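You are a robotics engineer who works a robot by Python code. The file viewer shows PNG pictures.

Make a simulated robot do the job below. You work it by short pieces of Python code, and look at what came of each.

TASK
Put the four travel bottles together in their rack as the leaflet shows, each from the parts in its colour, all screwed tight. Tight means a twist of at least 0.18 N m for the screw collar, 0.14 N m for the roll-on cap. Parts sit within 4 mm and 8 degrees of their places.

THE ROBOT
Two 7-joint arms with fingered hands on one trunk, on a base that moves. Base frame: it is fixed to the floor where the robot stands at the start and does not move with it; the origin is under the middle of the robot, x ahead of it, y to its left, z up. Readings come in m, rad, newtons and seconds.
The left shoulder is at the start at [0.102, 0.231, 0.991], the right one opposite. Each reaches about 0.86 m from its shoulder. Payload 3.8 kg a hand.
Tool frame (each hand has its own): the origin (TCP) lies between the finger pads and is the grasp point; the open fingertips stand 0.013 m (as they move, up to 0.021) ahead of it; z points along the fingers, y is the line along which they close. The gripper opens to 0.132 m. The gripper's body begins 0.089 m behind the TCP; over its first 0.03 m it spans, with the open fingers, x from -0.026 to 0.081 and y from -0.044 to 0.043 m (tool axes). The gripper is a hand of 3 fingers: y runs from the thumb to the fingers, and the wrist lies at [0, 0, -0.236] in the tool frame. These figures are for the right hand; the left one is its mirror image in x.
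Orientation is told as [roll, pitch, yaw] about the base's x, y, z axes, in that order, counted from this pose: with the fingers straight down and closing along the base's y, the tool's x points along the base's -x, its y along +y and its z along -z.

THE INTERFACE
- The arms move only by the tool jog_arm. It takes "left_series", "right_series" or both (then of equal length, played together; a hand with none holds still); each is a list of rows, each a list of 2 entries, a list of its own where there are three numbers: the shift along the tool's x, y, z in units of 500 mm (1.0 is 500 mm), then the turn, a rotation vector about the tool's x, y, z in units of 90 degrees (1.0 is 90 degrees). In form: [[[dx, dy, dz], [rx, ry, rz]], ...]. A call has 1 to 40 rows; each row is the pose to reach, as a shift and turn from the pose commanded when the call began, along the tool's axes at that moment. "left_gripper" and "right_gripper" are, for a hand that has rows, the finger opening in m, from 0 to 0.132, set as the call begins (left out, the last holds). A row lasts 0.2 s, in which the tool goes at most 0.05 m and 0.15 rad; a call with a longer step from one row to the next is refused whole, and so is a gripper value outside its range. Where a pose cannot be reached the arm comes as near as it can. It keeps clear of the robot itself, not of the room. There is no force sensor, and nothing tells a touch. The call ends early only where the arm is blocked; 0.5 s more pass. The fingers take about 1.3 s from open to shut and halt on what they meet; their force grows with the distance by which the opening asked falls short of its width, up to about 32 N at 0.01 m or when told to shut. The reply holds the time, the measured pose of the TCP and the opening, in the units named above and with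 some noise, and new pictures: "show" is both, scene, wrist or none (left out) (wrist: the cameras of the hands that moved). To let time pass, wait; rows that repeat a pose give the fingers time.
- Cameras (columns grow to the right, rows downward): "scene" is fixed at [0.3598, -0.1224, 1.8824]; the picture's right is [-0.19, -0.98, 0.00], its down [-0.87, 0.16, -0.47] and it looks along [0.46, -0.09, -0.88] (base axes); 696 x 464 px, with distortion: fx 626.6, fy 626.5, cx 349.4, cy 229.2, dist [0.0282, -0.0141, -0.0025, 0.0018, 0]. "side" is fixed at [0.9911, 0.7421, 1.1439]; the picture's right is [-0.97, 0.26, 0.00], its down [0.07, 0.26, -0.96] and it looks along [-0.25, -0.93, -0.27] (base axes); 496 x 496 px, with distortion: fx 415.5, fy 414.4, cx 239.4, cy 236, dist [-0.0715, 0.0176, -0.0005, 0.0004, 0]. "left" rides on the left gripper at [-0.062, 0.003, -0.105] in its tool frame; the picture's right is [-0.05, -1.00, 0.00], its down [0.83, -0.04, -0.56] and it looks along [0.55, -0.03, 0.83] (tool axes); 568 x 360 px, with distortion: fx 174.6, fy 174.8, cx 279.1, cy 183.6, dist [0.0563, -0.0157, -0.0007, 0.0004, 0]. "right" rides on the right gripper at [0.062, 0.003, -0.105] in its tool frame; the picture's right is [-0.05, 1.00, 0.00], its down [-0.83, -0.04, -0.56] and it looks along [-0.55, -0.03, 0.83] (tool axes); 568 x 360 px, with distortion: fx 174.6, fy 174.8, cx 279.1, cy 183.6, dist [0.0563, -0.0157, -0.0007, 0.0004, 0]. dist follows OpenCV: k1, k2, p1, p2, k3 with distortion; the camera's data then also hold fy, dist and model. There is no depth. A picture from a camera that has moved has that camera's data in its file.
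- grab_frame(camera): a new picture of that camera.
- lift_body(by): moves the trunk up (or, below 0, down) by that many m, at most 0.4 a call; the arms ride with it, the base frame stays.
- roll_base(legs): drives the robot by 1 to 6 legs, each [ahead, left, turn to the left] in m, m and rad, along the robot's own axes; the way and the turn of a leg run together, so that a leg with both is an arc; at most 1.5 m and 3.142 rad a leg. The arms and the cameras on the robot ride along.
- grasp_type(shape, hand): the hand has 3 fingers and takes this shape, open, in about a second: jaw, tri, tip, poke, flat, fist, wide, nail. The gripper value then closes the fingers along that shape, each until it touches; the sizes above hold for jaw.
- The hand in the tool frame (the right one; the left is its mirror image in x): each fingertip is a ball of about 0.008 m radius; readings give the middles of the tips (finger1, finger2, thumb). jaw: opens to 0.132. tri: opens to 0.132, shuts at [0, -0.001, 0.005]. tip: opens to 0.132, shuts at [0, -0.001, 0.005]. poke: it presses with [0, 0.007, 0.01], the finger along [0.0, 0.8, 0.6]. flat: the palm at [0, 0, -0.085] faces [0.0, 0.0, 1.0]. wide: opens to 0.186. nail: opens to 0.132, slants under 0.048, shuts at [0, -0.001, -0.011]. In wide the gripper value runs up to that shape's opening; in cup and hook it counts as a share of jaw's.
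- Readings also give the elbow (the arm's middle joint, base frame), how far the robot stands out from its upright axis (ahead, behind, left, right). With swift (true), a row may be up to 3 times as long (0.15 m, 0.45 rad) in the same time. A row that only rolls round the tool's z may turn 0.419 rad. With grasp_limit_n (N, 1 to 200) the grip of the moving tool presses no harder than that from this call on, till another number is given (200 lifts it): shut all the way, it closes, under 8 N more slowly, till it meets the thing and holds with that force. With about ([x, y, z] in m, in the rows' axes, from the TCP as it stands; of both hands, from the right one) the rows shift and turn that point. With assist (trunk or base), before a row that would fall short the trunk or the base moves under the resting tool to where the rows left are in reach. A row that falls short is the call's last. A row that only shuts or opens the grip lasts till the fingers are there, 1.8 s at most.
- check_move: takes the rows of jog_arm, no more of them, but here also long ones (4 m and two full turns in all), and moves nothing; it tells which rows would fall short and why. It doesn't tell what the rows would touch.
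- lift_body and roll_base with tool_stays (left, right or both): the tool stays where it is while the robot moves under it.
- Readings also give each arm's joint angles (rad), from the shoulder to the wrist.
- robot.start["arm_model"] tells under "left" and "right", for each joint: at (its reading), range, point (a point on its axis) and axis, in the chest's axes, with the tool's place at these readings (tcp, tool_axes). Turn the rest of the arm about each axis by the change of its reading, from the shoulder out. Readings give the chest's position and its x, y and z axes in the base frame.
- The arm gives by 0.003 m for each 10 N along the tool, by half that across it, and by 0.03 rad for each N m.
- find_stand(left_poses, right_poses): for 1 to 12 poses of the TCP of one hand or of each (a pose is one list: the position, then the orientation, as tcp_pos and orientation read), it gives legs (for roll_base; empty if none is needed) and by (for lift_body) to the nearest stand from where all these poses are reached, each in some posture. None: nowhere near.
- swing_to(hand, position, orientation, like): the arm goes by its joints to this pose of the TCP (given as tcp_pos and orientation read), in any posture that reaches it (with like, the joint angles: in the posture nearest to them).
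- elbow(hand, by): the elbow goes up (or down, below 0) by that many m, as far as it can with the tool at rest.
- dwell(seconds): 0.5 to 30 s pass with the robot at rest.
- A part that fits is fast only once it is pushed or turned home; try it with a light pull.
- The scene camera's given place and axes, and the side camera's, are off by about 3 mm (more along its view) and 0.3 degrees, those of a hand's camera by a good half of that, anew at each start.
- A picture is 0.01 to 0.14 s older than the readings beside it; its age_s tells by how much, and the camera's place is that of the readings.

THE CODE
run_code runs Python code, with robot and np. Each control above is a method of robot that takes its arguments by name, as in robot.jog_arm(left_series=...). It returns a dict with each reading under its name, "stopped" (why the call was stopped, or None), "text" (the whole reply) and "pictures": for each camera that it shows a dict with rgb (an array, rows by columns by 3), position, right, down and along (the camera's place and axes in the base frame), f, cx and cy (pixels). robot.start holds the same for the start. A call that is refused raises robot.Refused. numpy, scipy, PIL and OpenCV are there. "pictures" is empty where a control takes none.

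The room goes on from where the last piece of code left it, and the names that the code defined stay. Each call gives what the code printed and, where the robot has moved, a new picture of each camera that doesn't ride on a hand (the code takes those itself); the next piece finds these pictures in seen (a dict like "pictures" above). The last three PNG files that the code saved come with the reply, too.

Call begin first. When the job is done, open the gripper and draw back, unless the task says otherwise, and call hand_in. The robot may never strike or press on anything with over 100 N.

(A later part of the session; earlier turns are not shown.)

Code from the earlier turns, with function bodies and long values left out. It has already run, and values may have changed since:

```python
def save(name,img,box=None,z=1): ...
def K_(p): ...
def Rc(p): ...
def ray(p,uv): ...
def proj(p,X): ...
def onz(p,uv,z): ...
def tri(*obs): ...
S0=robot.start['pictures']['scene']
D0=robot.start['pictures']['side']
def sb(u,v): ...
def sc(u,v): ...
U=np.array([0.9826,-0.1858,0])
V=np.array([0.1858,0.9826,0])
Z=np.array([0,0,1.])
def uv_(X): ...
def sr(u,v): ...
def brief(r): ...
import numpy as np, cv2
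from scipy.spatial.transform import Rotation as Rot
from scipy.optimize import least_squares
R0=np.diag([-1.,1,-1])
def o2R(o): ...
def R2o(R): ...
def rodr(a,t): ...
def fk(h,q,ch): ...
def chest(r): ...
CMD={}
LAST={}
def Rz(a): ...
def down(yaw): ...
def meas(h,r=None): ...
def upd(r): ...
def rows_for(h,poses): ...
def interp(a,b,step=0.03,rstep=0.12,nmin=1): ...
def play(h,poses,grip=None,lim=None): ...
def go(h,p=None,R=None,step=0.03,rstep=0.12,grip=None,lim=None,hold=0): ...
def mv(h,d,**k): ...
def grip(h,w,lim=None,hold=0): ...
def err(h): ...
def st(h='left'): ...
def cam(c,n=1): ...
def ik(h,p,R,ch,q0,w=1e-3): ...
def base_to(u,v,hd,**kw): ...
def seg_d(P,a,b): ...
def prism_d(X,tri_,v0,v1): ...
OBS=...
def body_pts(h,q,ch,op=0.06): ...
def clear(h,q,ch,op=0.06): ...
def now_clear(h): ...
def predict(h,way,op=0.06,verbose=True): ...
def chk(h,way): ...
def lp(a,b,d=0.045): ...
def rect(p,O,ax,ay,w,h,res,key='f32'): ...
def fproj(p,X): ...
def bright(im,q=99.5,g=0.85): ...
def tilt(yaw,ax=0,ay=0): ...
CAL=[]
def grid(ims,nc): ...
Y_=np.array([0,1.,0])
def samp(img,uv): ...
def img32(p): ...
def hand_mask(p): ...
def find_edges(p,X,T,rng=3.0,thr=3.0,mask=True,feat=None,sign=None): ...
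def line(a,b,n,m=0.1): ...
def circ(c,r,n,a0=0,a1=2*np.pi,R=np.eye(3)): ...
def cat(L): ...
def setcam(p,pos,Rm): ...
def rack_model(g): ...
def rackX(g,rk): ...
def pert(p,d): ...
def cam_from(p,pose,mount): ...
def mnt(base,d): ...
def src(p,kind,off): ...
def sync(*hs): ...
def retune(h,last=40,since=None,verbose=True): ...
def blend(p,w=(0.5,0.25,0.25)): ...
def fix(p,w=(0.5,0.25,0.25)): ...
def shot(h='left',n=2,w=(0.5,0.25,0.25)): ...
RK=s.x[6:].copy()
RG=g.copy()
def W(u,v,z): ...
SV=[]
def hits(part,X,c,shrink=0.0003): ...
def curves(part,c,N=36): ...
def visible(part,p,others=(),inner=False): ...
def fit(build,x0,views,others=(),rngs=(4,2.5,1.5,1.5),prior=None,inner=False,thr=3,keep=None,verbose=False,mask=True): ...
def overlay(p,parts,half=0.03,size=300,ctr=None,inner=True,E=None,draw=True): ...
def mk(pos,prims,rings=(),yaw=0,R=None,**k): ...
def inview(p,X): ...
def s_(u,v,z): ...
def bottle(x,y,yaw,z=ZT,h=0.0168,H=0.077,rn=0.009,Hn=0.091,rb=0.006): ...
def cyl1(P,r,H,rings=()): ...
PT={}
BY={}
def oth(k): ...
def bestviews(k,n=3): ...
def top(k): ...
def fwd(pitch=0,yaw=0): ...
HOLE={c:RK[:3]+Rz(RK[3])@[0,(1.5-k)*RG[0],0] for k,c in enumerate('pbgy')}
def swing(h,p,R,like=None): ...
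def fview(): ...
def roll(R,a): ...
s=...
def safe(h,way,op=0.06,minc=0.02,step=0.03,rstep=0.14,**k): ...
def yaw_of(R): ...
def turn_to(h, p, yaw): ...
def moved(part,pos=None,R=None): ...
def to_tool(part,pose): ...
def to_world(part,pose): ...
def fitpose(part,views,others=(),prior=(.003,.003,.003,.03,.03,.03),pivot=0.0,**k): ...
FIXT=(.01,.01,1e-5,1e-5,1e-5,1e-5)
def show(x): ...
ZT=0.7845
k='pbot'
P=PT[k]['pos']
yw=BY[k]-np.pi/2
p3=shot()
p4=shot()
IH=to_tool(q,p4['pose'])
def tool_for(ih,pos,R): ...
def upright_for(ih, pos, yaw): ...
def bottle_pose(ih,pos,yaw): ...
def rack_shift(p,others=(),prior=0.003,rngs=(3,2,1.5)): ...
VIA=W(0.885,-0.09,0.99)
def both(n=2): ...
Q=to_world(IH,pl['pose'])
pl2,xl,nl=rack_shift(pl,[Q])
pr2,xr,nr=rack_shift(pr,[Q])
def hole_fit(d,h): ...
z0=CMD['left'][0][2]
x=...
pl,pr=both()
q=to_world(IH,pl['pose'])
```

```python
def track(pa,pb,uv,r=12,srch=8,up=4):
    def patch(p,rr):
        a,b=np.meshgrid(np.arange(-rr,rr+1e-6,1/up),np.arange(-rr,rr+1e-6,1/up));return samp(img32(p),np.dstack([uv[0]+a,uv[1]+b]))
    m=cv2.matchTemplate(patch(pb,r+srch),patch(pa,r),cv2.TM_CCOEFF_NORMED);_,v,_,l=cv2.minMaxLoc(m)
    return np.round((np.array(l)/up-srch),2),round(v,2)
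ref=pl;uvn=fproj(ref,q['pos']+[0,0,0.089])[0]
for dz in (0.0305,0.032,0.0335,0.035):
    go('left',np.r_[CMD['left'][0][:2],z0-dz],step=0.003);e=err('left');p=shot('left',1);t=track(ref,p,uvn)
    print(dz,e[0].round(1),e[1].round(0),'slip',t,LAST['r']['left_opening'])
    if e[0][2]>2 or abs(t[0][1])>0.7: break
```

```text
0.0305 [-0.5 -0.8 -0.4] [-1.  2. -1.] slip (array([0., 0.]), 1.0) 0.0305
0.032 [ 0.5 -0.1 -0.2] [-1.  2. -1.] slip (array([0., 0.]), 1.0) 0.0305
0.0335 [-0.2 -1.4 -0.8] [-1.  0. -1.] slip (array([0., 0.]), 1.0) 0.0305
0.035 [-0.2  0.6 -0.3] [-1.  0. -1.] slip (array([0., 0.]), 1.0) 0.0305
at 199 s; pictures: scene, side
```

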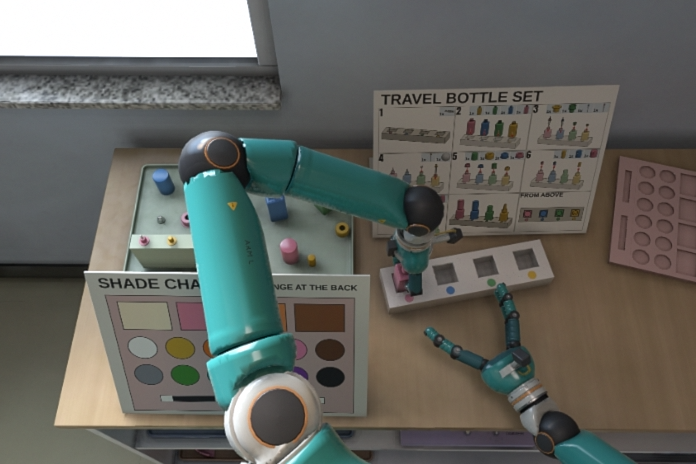

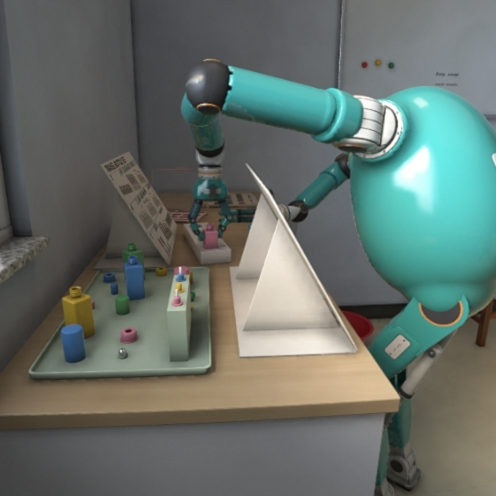

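```python
for dz in np.arange(0.036,0.044,0.001):
    go('left',np.r_[CMD['left'][0][:2],z0-dz],step=0.003);e=err('left');p=shot('left',1);t=track(ref,p,uvn,up=8,r=10,srch=4)
    print(round(dz,4),e[0].round(1),e[1].round(0),'slip',t,LAST['r']['left_opening'],LAST['r']['left_fingertips'])
    if e[0][2]>2 or abs(t[0][1])>0.6: break
```

```text
0.036 [-0.1  0.5  0.3] [-1.  0. -1.] slip (array([-0.12,  0.12]), 0.99) 0.0305 [[-0.0121, 0.0245, 0.0043], [0.012, 0.0232, 0.0049], [0.0005, -0.0238, 0.0042]]
0.037 [-0.1  0.5  1.2] [-1.  2. -1.] slip (array([-0.12,  0.25]), 0.99) 0.0305 [[-0.0121, 0.0245, 0.0043], [0.012, 0.0232, 0.0049], [0.0005, -0.0238, 0.0042]]
0.038 [ 0.3 -0.2  0.6] [-1.  2. -1.] slip (array([-0.5,  1. ]), 0.99) 0.0309 [[-0.0121, 0.0245, 0.0043], [0.0117, 0.0239, 0.0055], [0.0005, -0.0238, 0.0042]]
at 200 s; pictures: scene, side
```

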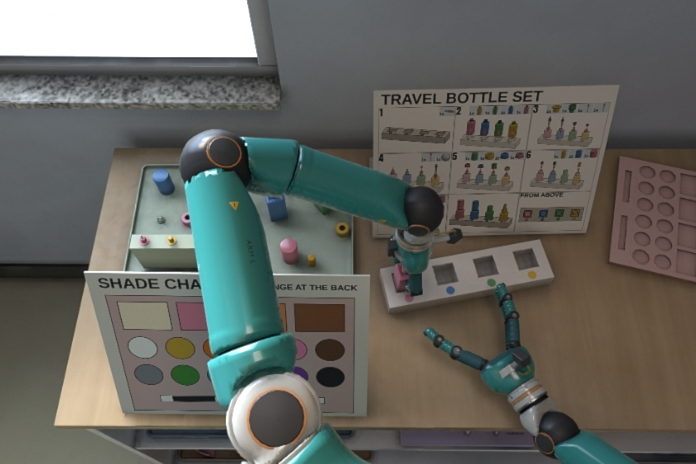

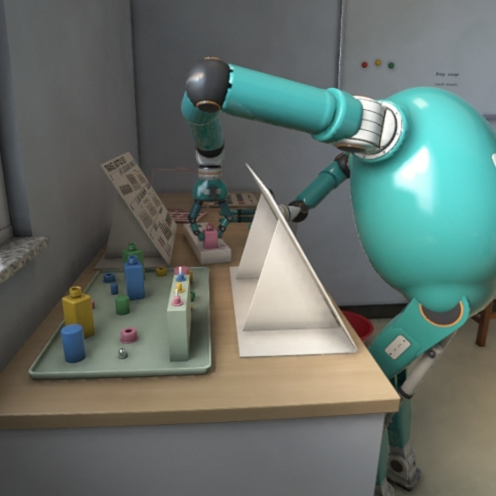

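```python
mv('left',[0,0,0.001]);grip('left',0.058);mv('left',[0,0,0.09],step=0.02)
ZF=RK[2]-0.028
def bot_in_rack(c): return mk(np.r_[HOLE[c][:2],ZF],[('box',0.0173,0,0.075),('cyl',0.0087,0.075,0.0893)],[(0.0061,0.0893)],RK[3])
del PT['pbot'];ASM={'pbot':bot_in_rack('p')}
def to_tray(P,yw,z=0.93,op=0.06):
    p=CMD['left'][0];y0=yaw_of(CMD['left'][1])
    safe('left',[(np.r_[p[:2],0.99],CMD['left'][1])],op)
    ym=np.clip((LAST.get('yaw',y0)+yw)/2,-1.6,1.6)
    safe('left',turn_to('left',VIA,ym),op);safe('left',turn_to('left',[P[0],P[1],0.985],yw),op);safe('left',[(np.array([P[0],P[1],z]),down(yw))],op)
def to_rack(c,yw,z=0.99,op=0.04,zv=0.99):
    p=CMD['left'][0];y0=yaw_of(CMD['left'][1])
    if p[2]<zv-0.005: safe('left',[(np.r_[p[:2],zv],CMD['left'][1])],op,step=0.025)
    ym=np.clip((LAST.get('yaw',y0)+yw)/2,-1.6,1.6)
    safe('left',turn_to('left',np.r_[VIA[:2],zv],ym),op);safe('left',turn_to('left',np.r_[HOLE[c][:2],z],yw),op)
def pick_bottle(k,dy):
    global IH
    P=PT[k]['pos'];yw=BY[k]+dy;PT[k]['prims'][0]=('box',0.0173,0,0.075)
    to_tray(P,yw,0.92)
    p1=shot();q,x=fitpose(PT[k],[p1],oth(k),prior=(.01,.01,1e-5,1e-5,1e-5,.1));print('look1',show(x),fit.info)
    assert abs(x[:2]).max()<0.003
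    safe('left',[(np.array([P[0],P[1],0.848]),down(yw))],step=0.015)
    p2=shot();q,x2=fitpose(PT[k],[p1,p2],oth(k),prior=(.01,.01,1e-5,1e-5,1e-5,.1));print('look2',show(x2),fit.info,now_clear('left'))
    go('left',np.r_[q['pos'][:2],0.848],down(yw+0.6*x2[5]))
    print('grip',grip('left',0.0,lim=12,hold=2))
    p3=shot();q,x=fitpose(q,[p3],oth(k),pivot=0.06);IH=to_tool(q,p3['pose'])
    mv('left',[0,0,0.03],step=0.008);mv('left',[0,0,0.11],step=0.025)
    p4=shot();q,x=fitpose(to_world(IH,p4['pose']),[p4],pivot=0.06);IH=to_tool(q,p4['pose']);print('in hand',show(IH['pos']),show(IH['R'][:2,2]),fit.info,LAST['r']['left_opening'])
    return [overlay(p2,[PT[k]],0.06,350,P+[0,0,0.06]),overlay(p4,[q],0.06,350,q['pos']+[0,0,0.06])]
def hover_bottle(c,rp):
    to_rack(c,-np.pi/2)
    safe('right',[rp],0.132)
    safe('left',[bottle_pose(IH,HOLE[c]+[0,0,0.007],-np.pi/2)],step=0.02)
    pl,pr=both();Q=to_world(IH,pl['pose']);o=list(ASM.values())
    pl2,xl,nl=rack_shift(pl,[Q]+o);pr2,xr,nr=rack_shift(pr,[Q]+o);print(show(xl),nl,show(xr),nr)
    q,x=fitpose(Q,[pl2,pr2],o,pivot=0.0);d=q['pos']-HOLE[c];print('off',show(d),show(Rot.from_matrix(q['R']).as_rotvec()),fit.info)
    return d,[overlay(p,[q],0.06,350,q['pos']+[0,0,0.035]) for p in (pl2,pr2)]
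ims=pick_bottle('bbot',-np.pi/2)
d,i2=hover_bottle('b',(np.array([0.685,-0.42,0.86]),fwd(0,0.2)))
save('a.png',grid(ims+i2,4))
```

```text
look1 [ -0.53  -0.57  -0.    -0.     0.   -62.9 ] (84, 0.24)
look2 [ -0.71  -0.28   0.     0.     0.   -55.03] (174, 0.35) (0.077, 'sill', 'fing')
grip 0.0315
in hand [ 2.48 -0.3  62.2 ] [-33.7    8.08] (79, 0.28) 0.0317
[ 0.32  0.39  0.05  0.53 -0.51  0.52] 94 [-0.73 -0.12  0.04  0.73  0.38 -0.4 ] 154
off [-2.2  -4.41  5.78] [-58.89  32.21  64.62] (123, 0.27)
at 221 s; pictures: scene, side, a.png
```

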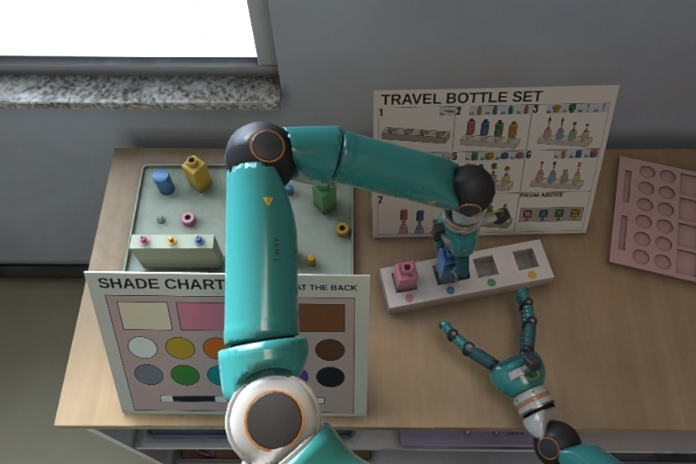

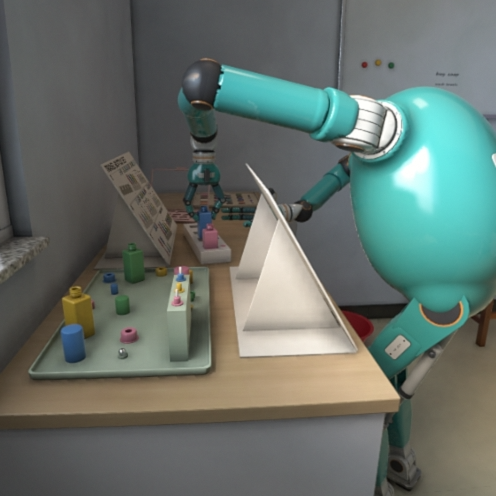

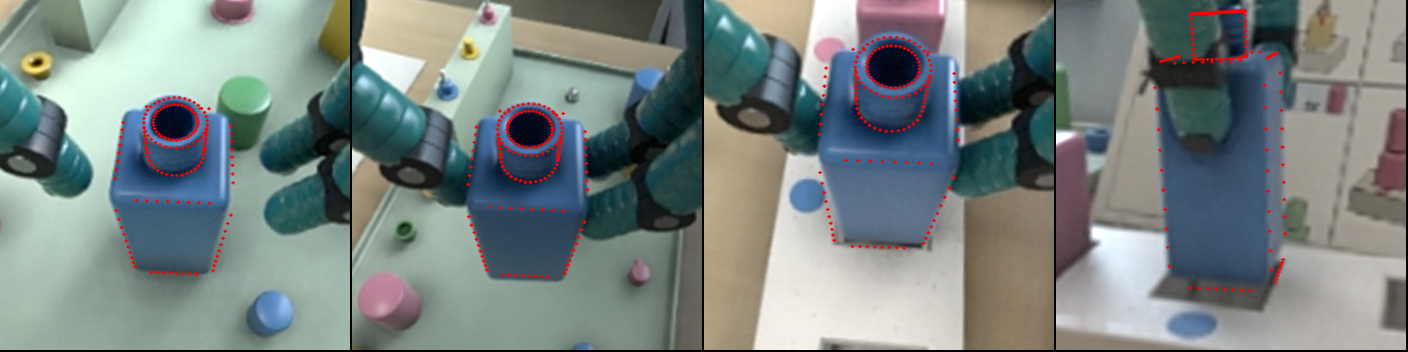

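```python
lib8=r'''
def feature(p,col):
    key='feat_'+col
    if key not in p:
        im=img32(p);r,g,b=im[...,0],im[...,1],im[...,2]
        p[key]=np.ascontiguousarray({'p':r-g,'b':b-g,'g':g-np.maximum(r,b),'y':np.minimum(r,g)-b,'w':np.minimum(np.minimum(r,g),b),'k':-(r+g+b)/3}[col],dtype=np.float32)
    return p[key]
def shrunk(part):
    rho=part.get('rho',0)
    if not rho: return part
    q=dict(part);L=[]
    for k,r,z0,z1 in part['prims']:
        e=rho if k=='box' else part.get('rhoc',0)
        L.append((k,r-e,z0+e,z1-e) if k!='sph' else (k,r,z0,z1))
    q['prims']=L;return q
def rho_vec(part,n):
    L=[]
    for k,r,z0,z1 in part['prims']:
        m={'cyl':72+2*part.get('nl',8),'sph':36}.get(k,104);L+=[(part.get('rho',0) if k=='box' else (part.get('rhoc',0) if part.get('rho',0) and k=='cyl' else 0))]*m
    return np.r_[L,np.zeros(n-len(L))]
def sil(part,p,others=()):
    c=np.array(p['position']);s=shrunk(part);X,T,isr=curves(s,c);d=c-X;n=np.cross(d,T);n/=np.linalg.norm(n,axis=1)[:,None]+1e-12
    a=hits(s,c+(X+n*0.0004-c)*2,c,0);b=hits(s,c+(X-n*0.0004-c)*2,c,0)
    out=n*np.where(a,-1,1)[:,None]
    ax=part['R'][:,2];rad=X-part['pos'];rad-=np.outer(rad@ax,ax)
    out[isr]=n[isr]*-np.sign((n[isr]*rad[isr]).sum(1))[:,None]
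    O=out*rho_vec(part,len(X))[:,None];Xo=X+O
    v=((a!=b)&~hits(s,c+(Xo+out*0.0006-c)*2,c,0))|(isr&~hits(part,X,c))
    for o in others: v&=~hits(o,Xo,c,-0.001)
    return Xo,T,v,out,O,isr
def fit(build,x0,views,others=(),rngs=(4,2.5,1.5,1.5),prior=None,thr=2.0,keep=None,mask=True,xc=None,**_):
    x=np.array(x0,float);x0=x.copy() if xc is None else np.array(xc,float)
    for rng in rngs:
        part=build(x);E=[]
        for p in views:
            X,T,v,out,O,isr=sil(part,p,others);uv=fproj(p,X);t=fproj(p,X+T*1e-4)-uv;no=fproj(p,X+out*1e-4)-uv
            sg=-np.sign(t[:,1]*no[:,0]-t[:,0]*no[:,1]);col=part.get('col')
            if col: o,n,ok=find_edges(p,X,T,rng,thr,mask=mask,feat=feature(p,col),sign=sg)
            else: o,n,ok=find_edges(p,X,T,rng,3,mask=mask)
            ok&=v
            if keep is not None: ok&=keep(X,part,p)
            ii=np.where(ok)[0];w=np.ones(len(ii))
            if len(ii): D=np.linalg.norm(uv[ii,None]-uv[None,ii],axis=2);w=1/np.sqrt((D<1.5).sum(1))
            E.append((o[ok],n[ok],ok,O[ok],w))
        def f(x):
            s=shrunk(build(x));R=[((fproj(p,curves(s,np.array(p['position']))[0][ok]+O)-o)*n).sum(1)*w for p,(o,n,ok,O,w) in zip(views,E) if ok.any()]
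            return np.concatenate(R+[np.zeros(0)])
        fs=0.35 if rng<3 else 1.0;pr=(np.array(prior) if prior is not None else 0.02)
        def g(x):
            r=f(x);return np.r_[np.sign(r)*fs*np.sqrt(np.log1p((r/fs)**2)),(x-x0)/pr*0.5]
        s=least_squares(g,x,x_scale=1e-3,max_nfev=15);x=s.x
    r=f(x);fit.info=([int(e[2].sum()) for e in E],round(float(np.median(abs(r))),2) if len(r) else None);fit.E=E
    return x
def overlay(p,parts,half=0.03,size=300,ctr=None,draw=True,inner=False,**_):
    ctr=parts[0]['pos'] if ctr is None else np.array(ctr);c=np.array(p['position']);d=ctr-c;D=np.linalg.norm(d);d/=D
    rt=np.cross(d,Z) if abs(d[2])<0.97 else np.array(p['right'])-d*(d@p['right']);rt/=np.linalg.norm(rt);dn=np.cross(d,rt)
    res=2*half/size;im=rect(p,ctr-half*rt-half*dn,rt,dn,2*half-1e-9,2*half-1e-9,res);im=bright(im,99.5,0.8).copy()
    if draw:
      for i,pt in enumerate(parts):
        X,T,v=visible(pt,p,(),True) if inner else sil(pt,p)[:3]
        X=X[v];Q=c+(X-c)*(D/((X-c)@d))[:,None]-ctr
        for a,b in zip((Q@rt+half)/res,(Q@dn+half)/res): cv2.circle(im,(int(round(a*4)),int(round(b*4))),4,[(255,0,0),(0,255,255),(255,255,0)][i%3],-1,cv2.LINE_AA,2)
    return im
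def bottle(x,y,yaw,z=0.7845,h=0.0175,H=0.076,rn=0.009,Hn=0.09,rb=0.0061,rho=0.002,col=None): return mk((x,y,z),[('box',h,0,H),('cyl',rn,H-0.002,Hn)],[(rb,Hn)],yaw,rho=rho,rhoc=0.0006,col=col)
'''
exec(lib8)
SVo={k:v for k,v in PT.items()}
for k in ('ybot','gbot','bbot'):
    P=PT[k]['pos'];vs=[p for p in SV if inview(p,P+[0,0,0.08])]
    for rho in (0.0015,0.003):
        x=fit(lambda x:bottle(*x,rho=rho,col=k[0]),[P[0],P[1],BY[k],ZT,0.0175,0.076,0.009,0.09,0.0061],vs,oth(k),prior=[.01,.01,.3,.003,.003,.003,.001,.003,.002]);print(k,rho,x,fit.info)
```

```text
ybot 0.0015 [1.0899 0.0545 0.7022 0.7855 0.0174 0.0746 0.0099 0.0885 0.0057] ([99, 88, 105, 97, 100, 83, 102, 106], 0.3)
ybot 0.003 [1.0899 0.0545 0.7035 0.7849 0.0177 0.0757 0.0098 0.0891 0.0057] ([99, 90, 103, 98, 105, 81, 99, 107], 0.3)
gbot 0.0015 [ 0.9916 -0.1887  0.5303  0.7861  0.0172  0.0731  0.0098  0.0881  0.0059] ([91, 95, 108, 68, 97, 102, 94, 87, 108], 0.25)
gbot 0.003 [ 0.9916 -0.1888  0.5283  0.7856  0.0175  0.0741  0.0099  0.0885  0.0059] ([93, 95, 108, 69, 98, 97, 97, 87, 108], 0.22)
bbot 0.0015 [ 0.9921 -0.0921  0.0706  0.7848  0.0174  0.0738  0.0098  0.0887  0.0059] ([104, 94, 98, 103, 115, 92, 59, 91, 91, 55, 102, 92], 0.26)
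bbot 0.003 [ 0.9921 -0.0921  0.0709  0.7844  0.0176  0.0748  0.0099  0.0892  0.0059] ([103, 92, 101, 107, 115, 93, 60, 91, 92, 55, 103, 97], 0.26)
at 221 s; pictures: none, as the robot has not moved
```

```python
ZT=0.785
def bot(col,pos,yaw): return bottle(pos[0],pos[1],yaw,pos[2],0.0175,0.0745,0.0098,0.0888,0.0058,0.0025,col)
BY['ybot']=0.703;BY['gbot']=0.529
PT['ybot']=bot('y',[1.0899,0.0545,ZT],BY['ybot']);PT['gbot']=bot('g',[0.9916,-0.1888,ZT],BY['gbot']);del PT['bbot']
ASM['pbot']=bot('p',np.r_[HOLE['p'][:2],ZF],RK[3])
IH=to_tool(bot('b',[0,0,ZT],0),(np.array([0,0,0.848]),down(0)))
go('left',HOLE['b']+[0,0,0.007+0.063],down(-np.pi/2+RK[3]),step=0.004,rstep=0.02)
def look_bottle(c):
    pl,pr=both();Q=to_world(IH,pl['pose']);o=list(ASM.values())
    pl2,xl,nl=rack_shift(pl,[Q]+o);pr2,xr,nr=rack_shift(pr,[Q]+o);print(show(xl),nl,show(xr),nr)
    Q=to_world(IH,(pl['pose'][0]+xl[:3],pl['pose'][1]))
    q,x=fitpose(Q,[pl2,pr2],o,pivot=0.06,prior=(.002,.002,.001,.015,.015,.015));d=q['pos']-HOLE[c];print('off',show(d),'tilt',show(q['R'][:2,2]),'yaw',np.arctan2(q['R'][1,0],q['R'][0,0])%(np.pi/2),show(x),fit.info)
    return d,q,[overlay(p,[q],0.06,500,q['pos']+[0,0,0.04]) for p in (pl2,pr2)]
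d,q,i2=look_bottle('b')
save('a.png',grid(i2,2))
```

```text
[ 0.19 -0.05  0.29 -0.68 -0.45  1.11] 90 [-0.54 -0.1  -0.02  0.26  0.66 -1.09] 142
off [ 0.5  -0.29  7.4 ] tilt [5.88 7.87] yaw 0.0019846093897641914 [  0.17  -0.18   0.35  -3.9    6.2  -10.69] ([88, 41], 0.24)
at 221 s; pictures: scene, side, a.png
```

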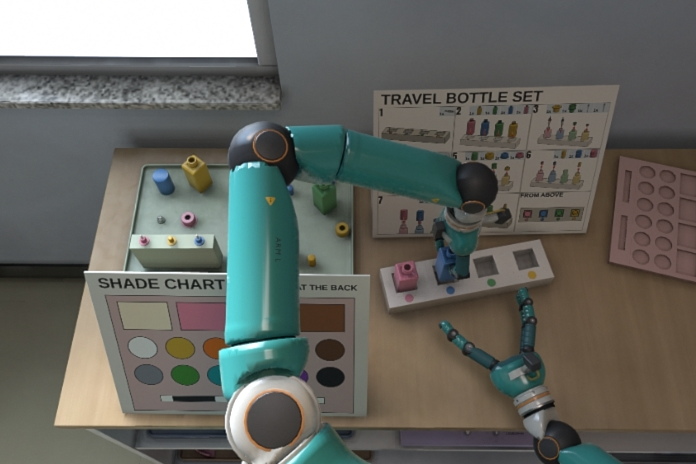

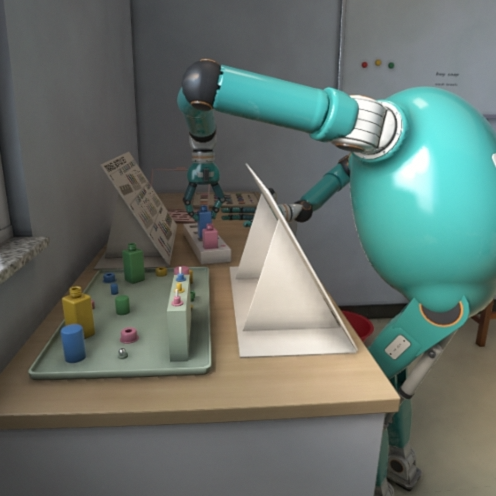

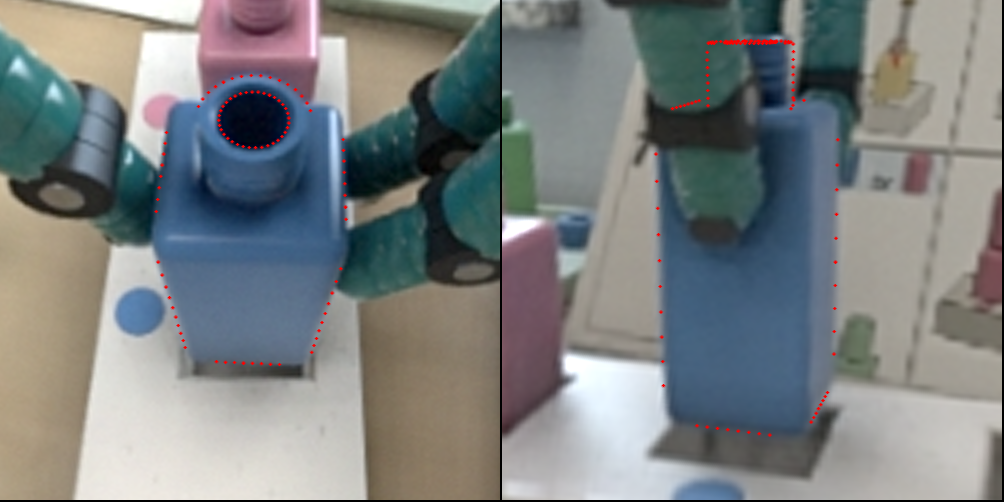

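```python
def insert_bottle(c,d,q):
    ref=shot('left',1);uvn=fproj(ref,q['pos']+[0,0,0.089])[0]
    mv('left',[-d[0]*0.8,-d[1]*0.8,0]);z0=CMD['left'][0][2]-d[2]
    for dep in (0.001,0.004,0.008,0.018,0.026,0.028,0.029,0.030,0.031):
        go('left',np.r_[CMD['left'][0][:2],z0-dep],step=0.003);e=err('left');p=shot('left',1);t=track(ref,p,uvn,up=8,r=10,srch=5)
        print(dep,e[0].round(1),'slip',t,LAST['r']['left_opening'])
        if e[0][2]>2.5 or t[0][1]>(0.5 if dep>0.027 else 1.2): break
    if dep<0.027: raise RuntimeError('early contact')
    mv('left',[0,0,0.0007]);grip('left',0.058);mv('left',[0,0,0.09],step=0.02)
    ASM[c+'bot']=bot(c,np.r_[HOLE[c][:2],ZF],RK[3])
def pick_bottle(k,dy):
    global IH
    P=PT[k]['pos'];yw=BY[k]+dy
    to_tray(P,yw,0.92)
    p1=shot();q,x=fitpose(PT[k],[p1],oth(k),prior=FIXT);print('look1',show(x),fit.info)
    assert abs(x[:2]).max()<0.003
    safe('left',[(np.array([P[0],P[1],0.848]),down(yw))],step=0.015,minc=0.012)
    p2=shot();q,x2=fitpose(PT[k],[p1,p2],oth(k),prior=FIXT);print('look2',show(x2),fit.info,now_clear('left'))
    go('left',np.r_[q['pos'][:2],0.848],down(yw));IH=to_tool(q,CMD['left'])
    print('grip',grip('left',0.0,lim=12,hold=2))
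    mv('left',[0,0,0.03],step=0.008);mv('left',[0,0,0.11],step=0.025)
    p4=shot();q=to_world(IH,p4['pose']);del PT[k]
    return [overlay(p2,[to_world(IH,p2['pose'])],0.06,350,P+[0,0,0.06]),overlay(p4,[q],0.06,350,q['pos']+[0,0,0.06])]
def hover_bottle(c,rp):
    to_rack(c,-np.pi/2);safe('right',[rp],0.132)
    safe('left',[(HOLE[c]+[0,0,0.07],down(-np.pi/2+RK[3]))],step=0.02)
    return look_bottle(c)
insert_bottle('b',d,q)
ims=pick_bottle('gbot',0)
d,q,i2=hover_bottle('g',(np.array([0.685,-0.49,0.86]),fwd(0,0.2)))
save('a.png',grid(ims,2));save('b.png',grid(i2,2))
```

```text
0.001 [-0.2  0.2  1.1] slip (array([0., 0.]), 1.0) 0.0317
0.004 [1.2 0.3 0.1] slip (array([0., 0.]), 1.0) 0.0317
0.008 [0.3 1.  0.3] slip (array([0., 0.]), 1.0) 0.0317
0.018 [0.6 2.  0.7] slip (array([0.  , 0.12]), 1.0) 0.0317
0.026 [0.2 0.8 0.1] slip (array([0., 0.]), 1.0) 0.0317
0.028 [0.6 0.2 1.9] slip (array([0.38, 0.25]), 0.99) 0.032
0.029 [0.5 0.3 2.6] slip (array([0.38, 0.62]), 0.99) 0.0321
look1 [-0.32 -0.67  0.    0.   -0.   -0.  ] ([91], 0.15)
look2 [-0.39 -0.5  -0.    0.    0.    0.  ] ([91, 92], 0.23) (0.035, 'leaf', 'fing')
grip 0.0327
[ 0.11  0.6  -0.84  0.2  -0.24  0.36] 116 [-0.26 -0.42 -0.04 -1.21  0.54 -1.2 ] 152
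off [ 0.31 -0.43  6.39] tilt [ 0.62 17.28] yaw 0.00023499922128911166 [  0.35   0.26   0.55 -18.4    2.07 -10.97] ([85, 41], 0.23)
at 249 s; pictures: scene, side, a.png, b.png
```

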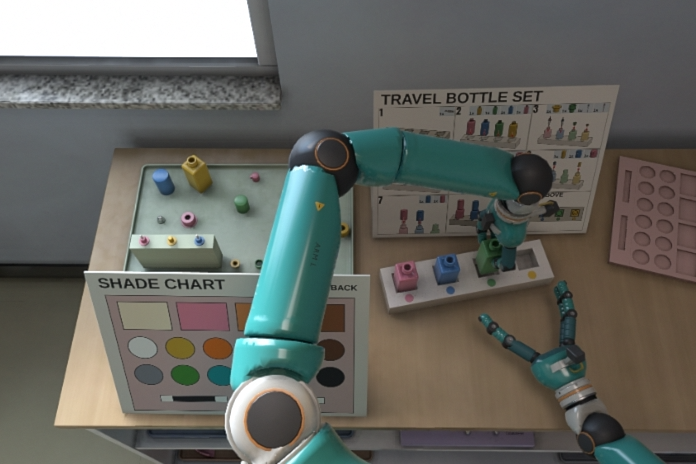

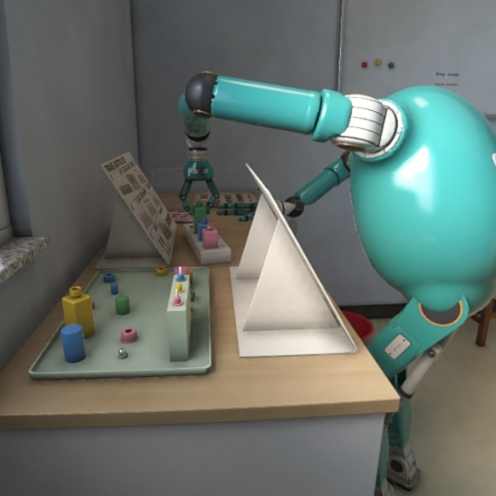

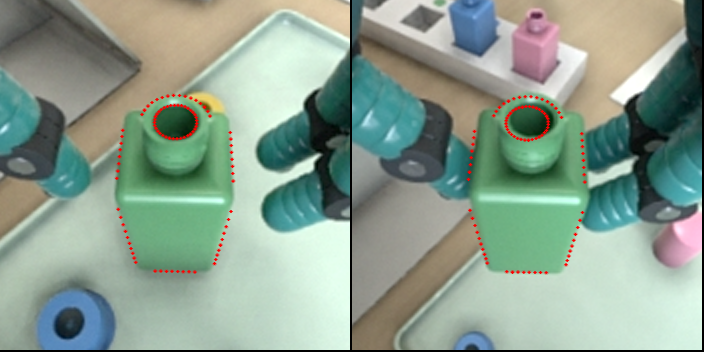

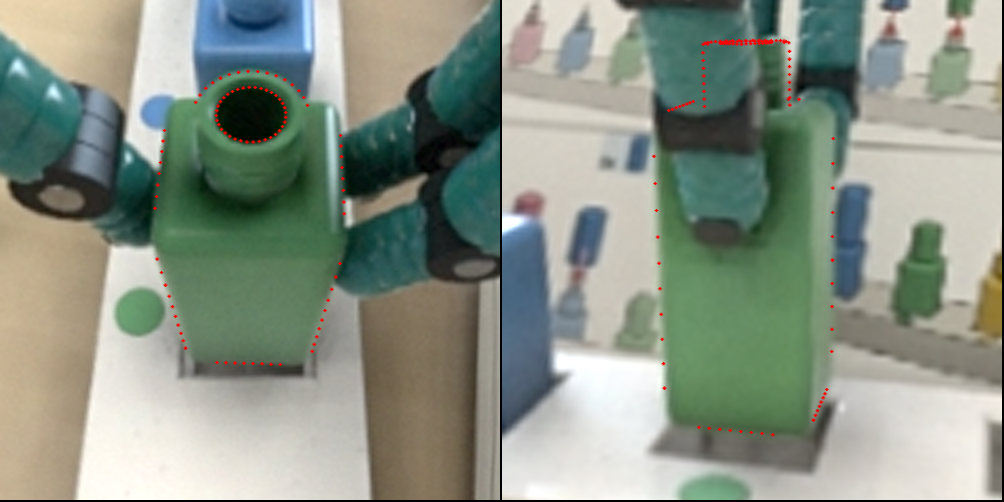

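```python
insert_bottle('g',d,q)
P=PT['ybot']['pos']
for dy in (np.pi/2,0):
    yw=BY['ybot']+dy
    w=[(np.r_[CMD['left'][0][:2],0.99],CMD['left'][1]),(VIA,down(0.3)),(np.r_[P[:2],0.985],down(yw)),(np.r_[P[:2],0.848],down(yw))]
    predict('left',w)
P=PT['bcap']['pos'];predict('left',[(VIA,down(0.3)),(np.r_[P[:2],0.95],down(1.4)),(np.r_[P[:2],0.825],down(1.4))])
```

```text
0.001 [ 0.4  0.1 -1. ] slip (array([0., 0.]), 1.0) 0.0313
0.004 [ 0.7  0.5 -0.9] slip (array([0., 0.]), 1.0) 0.0313
0.008 [1.2 0.6 2. ] slip (array([-0.38, -0.5 ]), 0.99) 0.0311
0.018 [-0.5 -0.2 -0. ] slip (array([-0.38, -0.62]), 0.99) 0.0311
0.026 [1.2 0.3 0.7] slip (array([-0.5 , -0.62]), 0.98) 0.0311
0.028 [0.9 0.3 1.4] slip (array([-0.38, -0.88]), 0.99) 0.0311
0.029 [0.7 0.2 2.2] slip (array([-0.12, -0.88]), 0.98) 0.0311
0.03 [0.5 0.1 2.9] slip (array([ 0.12, -0.5 ]), 0.99) 0.0311
[ 0.7873 -0.4593  0.99  ] (0.103, 'chart', 'upper') ikerr 0.0000 [ 2.11  1.16 -1.61  1.52 -1.24  1.49 -1.4 ] [ 0.807 -0.161  1.241]
[ 0.8529 -0.2529  0.99  ] (0.083, 'chart', 'fing') ikerr 0.0000 [ 2.18  1.8  -1.75  1.95 -1.28  1.5   0.25] [0.809 0.043 1.239]
[1.0899 0.0545 0.985 ] (0.053, 'wall', 'fing') ikerr 0.0000 [ 2.    1.96 -1.95  0.85 -1.17  1.54  0.92] [0.793 0.092 1.22 ]
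[1.0899 0.0545 0.848 ] (0.023, 'sill', 'fing') ikerr 0.0000 [ 1.66  1.82 -2.21  0.9  -0.69  1.11  0.81] [0.813 0.064 1.196]
[ 0.7873 -0.4593  0.99  ] (0.103, 'chart', 'upper') ikerr 0.0000 [ 2.11  1.16 -1.61  1.52 -1.24  1.49 -1.4 ] [ 0.807 -0.161  1.241]
[ 0.8529 -0.2529  0.99  ] (0.083, 'chart', 'fing') ikerr 0.0000 [ 2.18  1.8  -1.75  1.95 -1.28  1.5   0.25] [0.809 0.043 1.239]
[1.0899 0.0545 0.985 ] (0.046, 'wall', 'cam') ikerr 0.0001 [ 2.02  1.96 -1.97  0.85 -1.17  1.54 -0.65] [0.793 0.092 1.22 ]
[1.0899 0.0545 0.848 ] (0.016, 'sill', 'fing') ikerr 0.0000 [ 1.68  1.82 -2.23  0.9  -0.69  1.11 -0.77] [0.813 0.063 1.196]
[ 0.8529 -0.2529  0.99  ] (0.083, 'chart', 'fing') ikerr 0.0000 [ 2.17  1.8  -1.74  1.95 -1.28  1.5   0.25] [0.809 0.043 1.239]
[1.0924 0.125  0.95  ] (0.035, 'sill', 'tip') ikerr 0.0002 [ 1.9   1.94 -2.2   0.68 -0.88  1.42 -0.21] [0.796 0.091 1.211]
[1.0924 0.125  0.825 ] (0.017, 'sill', 'fing') ikerr 0.0001 [ 1.38  1.73 -2.33  0.68 -0.24  1.12 -0.39] [0.821 0.057 1.166]
at 258 s; pictures: scene, side
```

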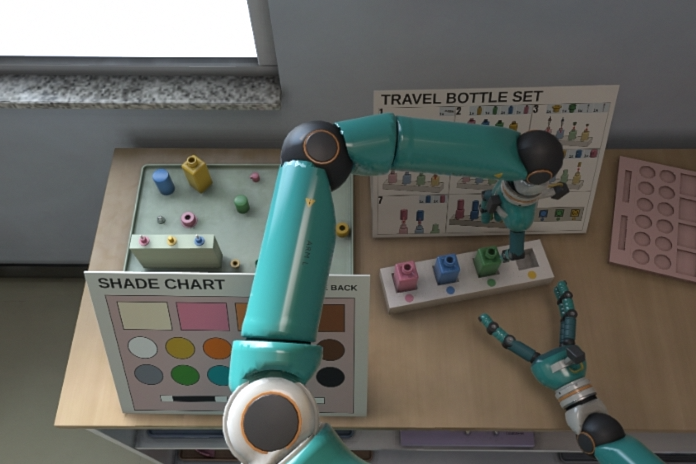

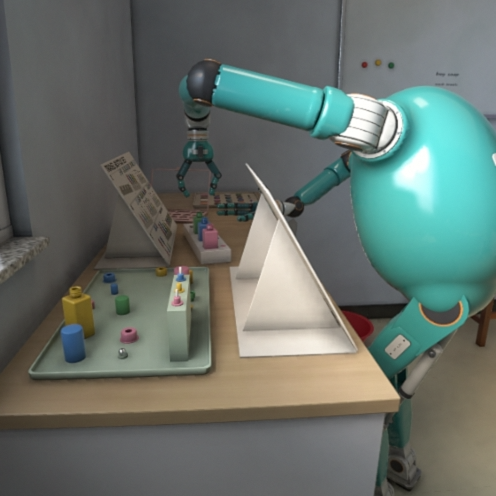

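```python
def line_uz(obs):
    A=[];b=[]
    for p,uv in obs:
        o,d=ray(p,uv);n=np.array([d[2],-(d@U)]);n/=np.linalg.norm(n);A.append(n);b.append(n@[o@U,o[2]])
    return np.linalg.lstsq(np.array(A),np.array(b),rcond=None)[0]
print('front lower edge',line_uz([(SV[9],(900/2.4,627/2.4)),(S0,(150,108)),(D0,(20,258))]),line_uz([(SV[9],(900/2.4,627/2.4)),(S0,(150,108))]))
print('front top edge',line_uz([(SV[9],(900/2.4,662/2.4)),(S0,(150,96))]))
print('wall foot',line_uz([(SV[9],(700/2.4,507/2.4)),(S0,(250,149))]))
save('a.png',s if False else S0['rgb'],(180,40,320,160),5)
```

```text
front lower edge [1.1672 0.8984] [1.1816 0.877 ]
front top edge [1.2027 0.8884]
wall foot [1.1365 0.8   ]
at 258 s; pictures: a.png
```

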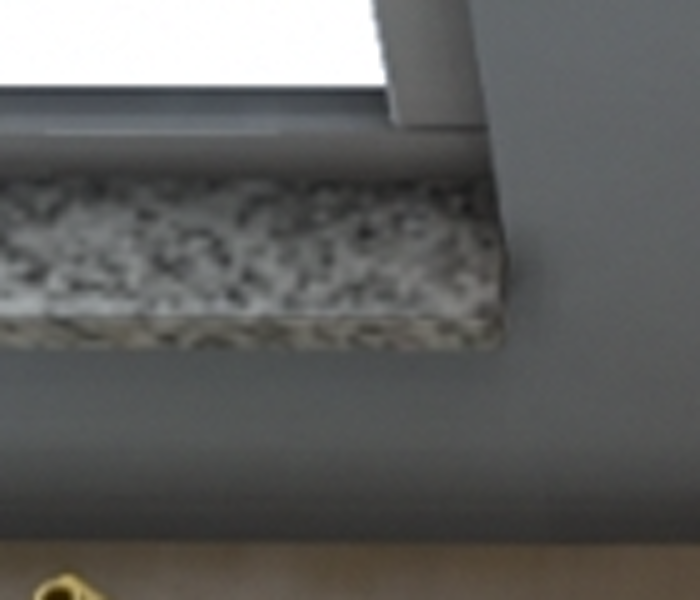

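```python
OBS['sill']=([(1.155,0.87),(1.155,0.93),(1.3,0.93),(1.3,0.87)],0.04,1.2);OBS['wall']=([(1.18,0),(1.18,2),(1.4,2),(1.4,0)],-2,2)
ims=pick_bottle('ybot',np.pi/2)
d,q,i2=hover_bottle('y',(np.array([0.685,-0.55,0.86]),fwd(0,0.15)))
save('a.png',grid(ims,2));save('b.png',grid(i2,2));st()
```

```text
look1 [-0.74 -0.35  0.    0.    0.    0.  ] ([90], 0.2)
look2 [-0.37 -0.24  0.   -0.    0.    0.  ] ([90, 95], 0.21) (0.037, 'sill', 'fing')
grip 0.0314
[ 0.5   0.48 -0.01  0.21 -0.48  2.13] 112 [-0.21 -0.58  0.22 -0.13  0.3   0.17] 125
off [1.04 0.03 7.09] tilt [-0.56  2.91] yaw 0.017796694693762216 [-0.03 -0.12  0.35 -3.34 -1.38  5.49] ([94, 41], 0.21)
left cmd [ 0.7885 -0.5377  0.8856] ori [ 0.     0.    -1.559] err mm [ 0.6 -0.8 -0.2] mrad [2. 1. 1.] open 0.0316 q [1.836, 0.855, -1.449, 1.148, -1.438, 1.447, -1.478] elb [0.7854, -0.2383, 1.1566]
at 281 s; pictures: scene, side, a.png, b.png
```

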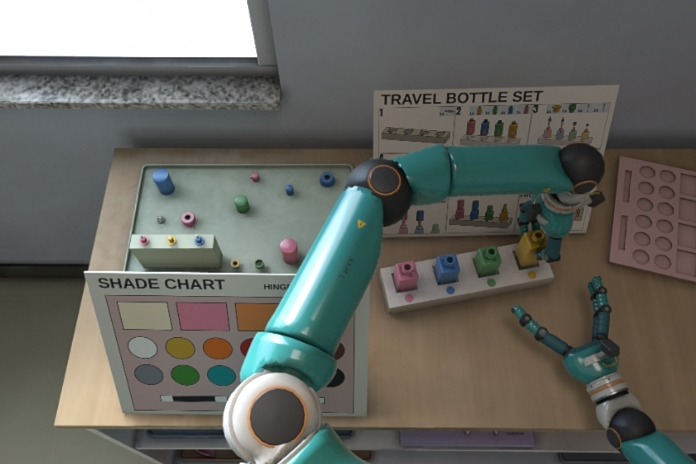

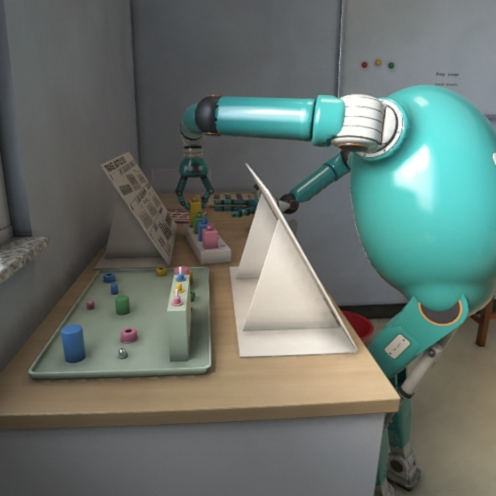

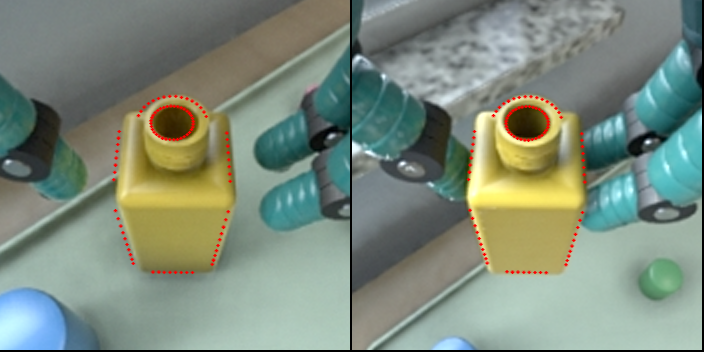

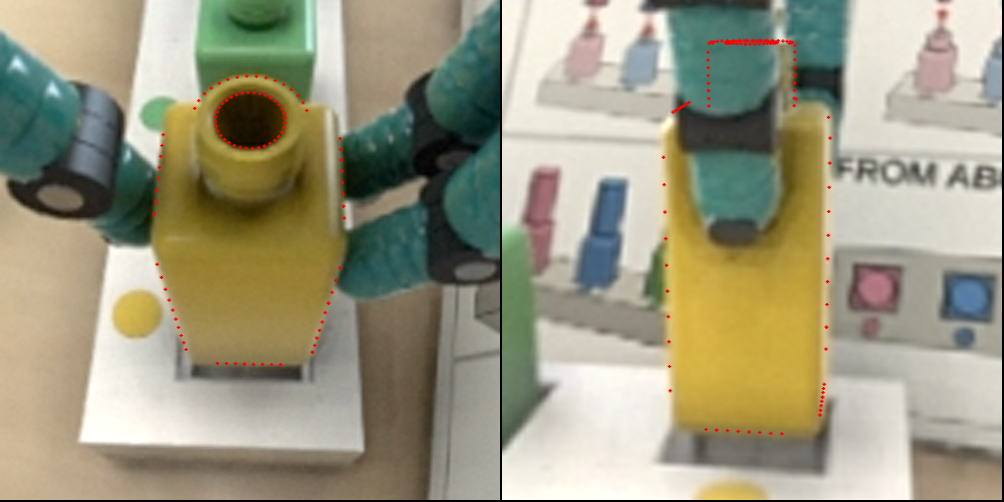

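```python
insert_bottle('y',d,q);print(now_clear('left'))
safe('right',[(np.array([0.66,-0.44,0.86]),fwd(0,0.05))],0.132)
grip('left',0.132);retune('left',30)
NV=[]
for y,yw,z in [(-0.50,-np.pi/2,0.915),(-0.50,0,0.905),(-0.42,0,0.905),(-0.34,0,0.905),(-0.34,-1.2,0.905),(-0.42,-1.5,0.905),(-0.42,-2.6,0.905),(-0.50,-2.6,0.905),(-0.36,-2.6,0.905),(-0.40,-1.0,0.93),(-0.40,0.8,0.905),(-0.46,1.57,0.905),(-0.52,1.57,0.905),(-0.38,1.57,0.905)]:
    safe('left',turn_to('left',[0.785,y,z],yw),0.132);NV.append(shot())
print(now_clear('left'))
NV2=[rack_shift(p,ASM.values()) for p in NV];print(np.array([show(a[1][:3]) for a in NV2]).T)
NV2=[a[0] for a in NV2]
for c in 'pbgy':
    k=c+'bot';o=[v for n,v in ASM.items() if n!=k]
    for vs in (NV,NV2):
        q,x=fitpose(ASM[k],[p for p in vs if inview(p,ASM[k]['pos']+[0,0,0.088])],o,pivot=0.0888,prior=(.003,.003,.003,.02,.02,.03));print(c,show(x),fit.info)
    ASM[k]=q
def neck(c): q=ASM[c+'bot'];return q['pos']+q['R'][:,2]*0.0888
print({c:neck(c) for c in 'pbgy'})
```

```text
0.001 [0.4 0.8 0.6] slip (array([0.25, 0.  ]), 1.0) 0.0318
0.004 [ 0.1  0.6 -0.1] slip (array([0.25, 0.  ]), 1.0) 0.0318
0.008 [-0.1  0.8 -0.2] slip (array([0.25, 0.  ]), 0.99) 0.0318
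0.018 [-0.5 -0.1 -0.3] slip (array([0.25, 0.  ]), 1.0) 0.0318
0.026 [-0.2  1.8 -0.9] slip (array([0.5 , 0.38]), 0.99) 0.0318
0.028 [0.  0.8 2. ] slip (array([0.62, 0.  ]), 0.99) 0.0319
0.029 [0.1 0.7 2.7] slip (array([0.75, 0.25]), 0.99) 0.032
(0.074, 'chart', 'upper')
retune left 30 [0.13 0.71 0.27] [ 0.2 -0.2 -0.5]
(0.06, 'leaf', 'tip')
[[ 0.73  0.36  0.05 -0.38 -0.33 -0.2  -0.14  0.07  0.02  0.1  -0.39 -0.33  0.02 -0.28]
 [-0.34 -0.34 -0.2   0.18  0.21  0.01 -0.19 -0.59  0.3   0.09 -0.28 -0.3   0.19  0.69]
 [ 0.45  0.04  0.03  0.09 -0.39  0.04 -0.25  0.91 -0.   -0.19 -0.73 -0.73  0.21 -0.12]]
p [ 0.94 -1.19  2.28 12.18 -2.3  -9.7 ] ([89, 76, 54, 80, 83, 92, 64, 91, 85, 70, 63], 0.35)
p [ 0.7  -0.74  1.35  4.31 -4.39 -6.61] ([89, 79, 55, 77, 82, 91, 61, 91, 85, 68, 66], 0.26)
b [ 0.25  0.6   1.61 -7.71  3.42 -9.06] ([86, 60, 70, 92, 88, 81, 75, 61, 84, 77, 88, 80, 83], 0.32)
b [  0.05   0.68   1.12 -10.14   1.33  -8.89] ([86, 63, 72, 89, 88, 79, 75, 58, 84, 77, 88, 80, 85], 0.22)
g [  0.61   1.42   1.66   1.48  -2.68 -17.38] ([78, 67, 86, 84, 83, 83, 76, 78, 83, 88, 82, 68, 86], 0.31)
g [ 0.57  1.39  1.29 -1.79 -4.42 -8.25] ([78, 73, 80, 83, 81, 84, 78, 79, 83, 88, 81, 68, 87], 0.28)
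y [-0.22  0.95  1.5   0.44 -4.73 15.16] ([81, 83, 84, 85, 80, 86, 89, 85, 82, 89], 0.28)
y [-0.17  0.41  1.17 -9.15 -4.92 16.04] ([85, 82, 83, 88, 81, 85, 91, 88, 84, 91], 0.26)
{'p': array([ 0.7864, -0.3044,  0.8778]), 'b': array([ 0.7867, -0.381 ,  0.8776]), 'g': array([ 0.7881, -0.4583,  0.8777]), 'y': array([ 0.7884, -0.5373,  0.8776])}
at 315 s; pictures: scene, side
```

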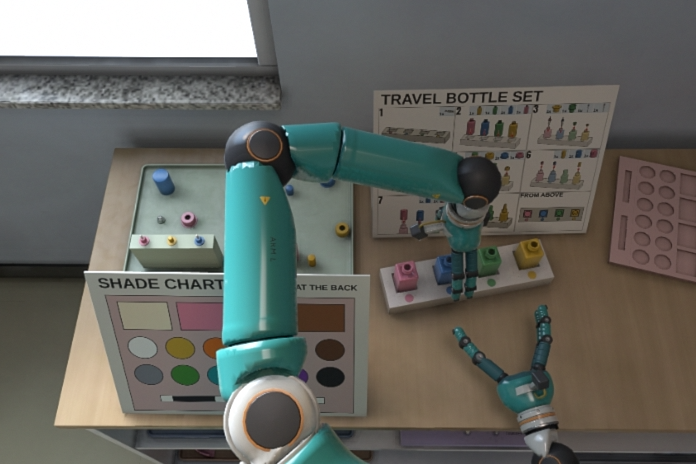

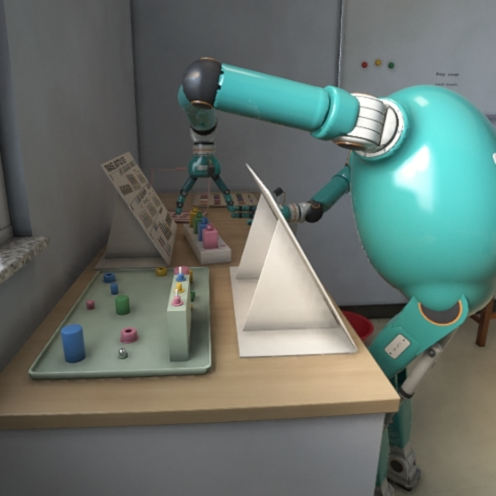

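```python
safe('left',turn_to('left',[0.80,-0.42,0.95],0),0.132)
safe('right',[(np.array([0.71,-0.42,0.965]),fwd(0,0.0))],0.132)
ims=[]
for op in (0.045,0.025,0.008):
    grip('left',op,hold=3);p=shot('right');c=CMD['left'][0]
    im=bright(rect(p,c+[-0.012,0.08,0.12],-Y_,-Z,0.16,0.15,0.00035)).copy()
    for a in range(-7,8):
        cv2.line(im,(int((0.08+a*0.01)/0.00035),0),(int((0.08+a*0.01)/0.00035),8 if a else 430),(255,255,0),1)
    for b in range(-2,12):
        cv2.line(im,(0,int((0.12-b*0.01)/0.00035)),(8 if b else 460,int((0.12-b*0.01)/0.00035)),(255,255,0),1)
    ims.append(im);print(LAST['r']['left_opening'],LAST['r']['left_fingertips'])
save('a.png',grid(ims,3))
safe('right',[(np.array([0.66,-0.44,0.86]),fwd(0,0.05))],0.132)
p=SV[7];save('b.png',bright(rect(SV[7],W(0.93,0.22,0.79),-V,-U,0.3,0.11,0.00025)))
```

```text
0.0448 [[-0.0125, 0.0304, 0.0051], [0.0125, 0.0299, 0.0047], [0.0, -0.0313, 0.0036]]
0.0254 [[-0.0122, 0.02, 0.0051], [0.012, 0.0198, 0.0049], [-0.0003, -0.0209, 0.0042]]
0.0075 [[-0.0118, 0.0118, 0.0053], [0.0124, 0.0126, 0.0056], [0.0003, -0.0129, 0.0043]]
at 326 s; pictures: scene, side, a.png, b.png
```

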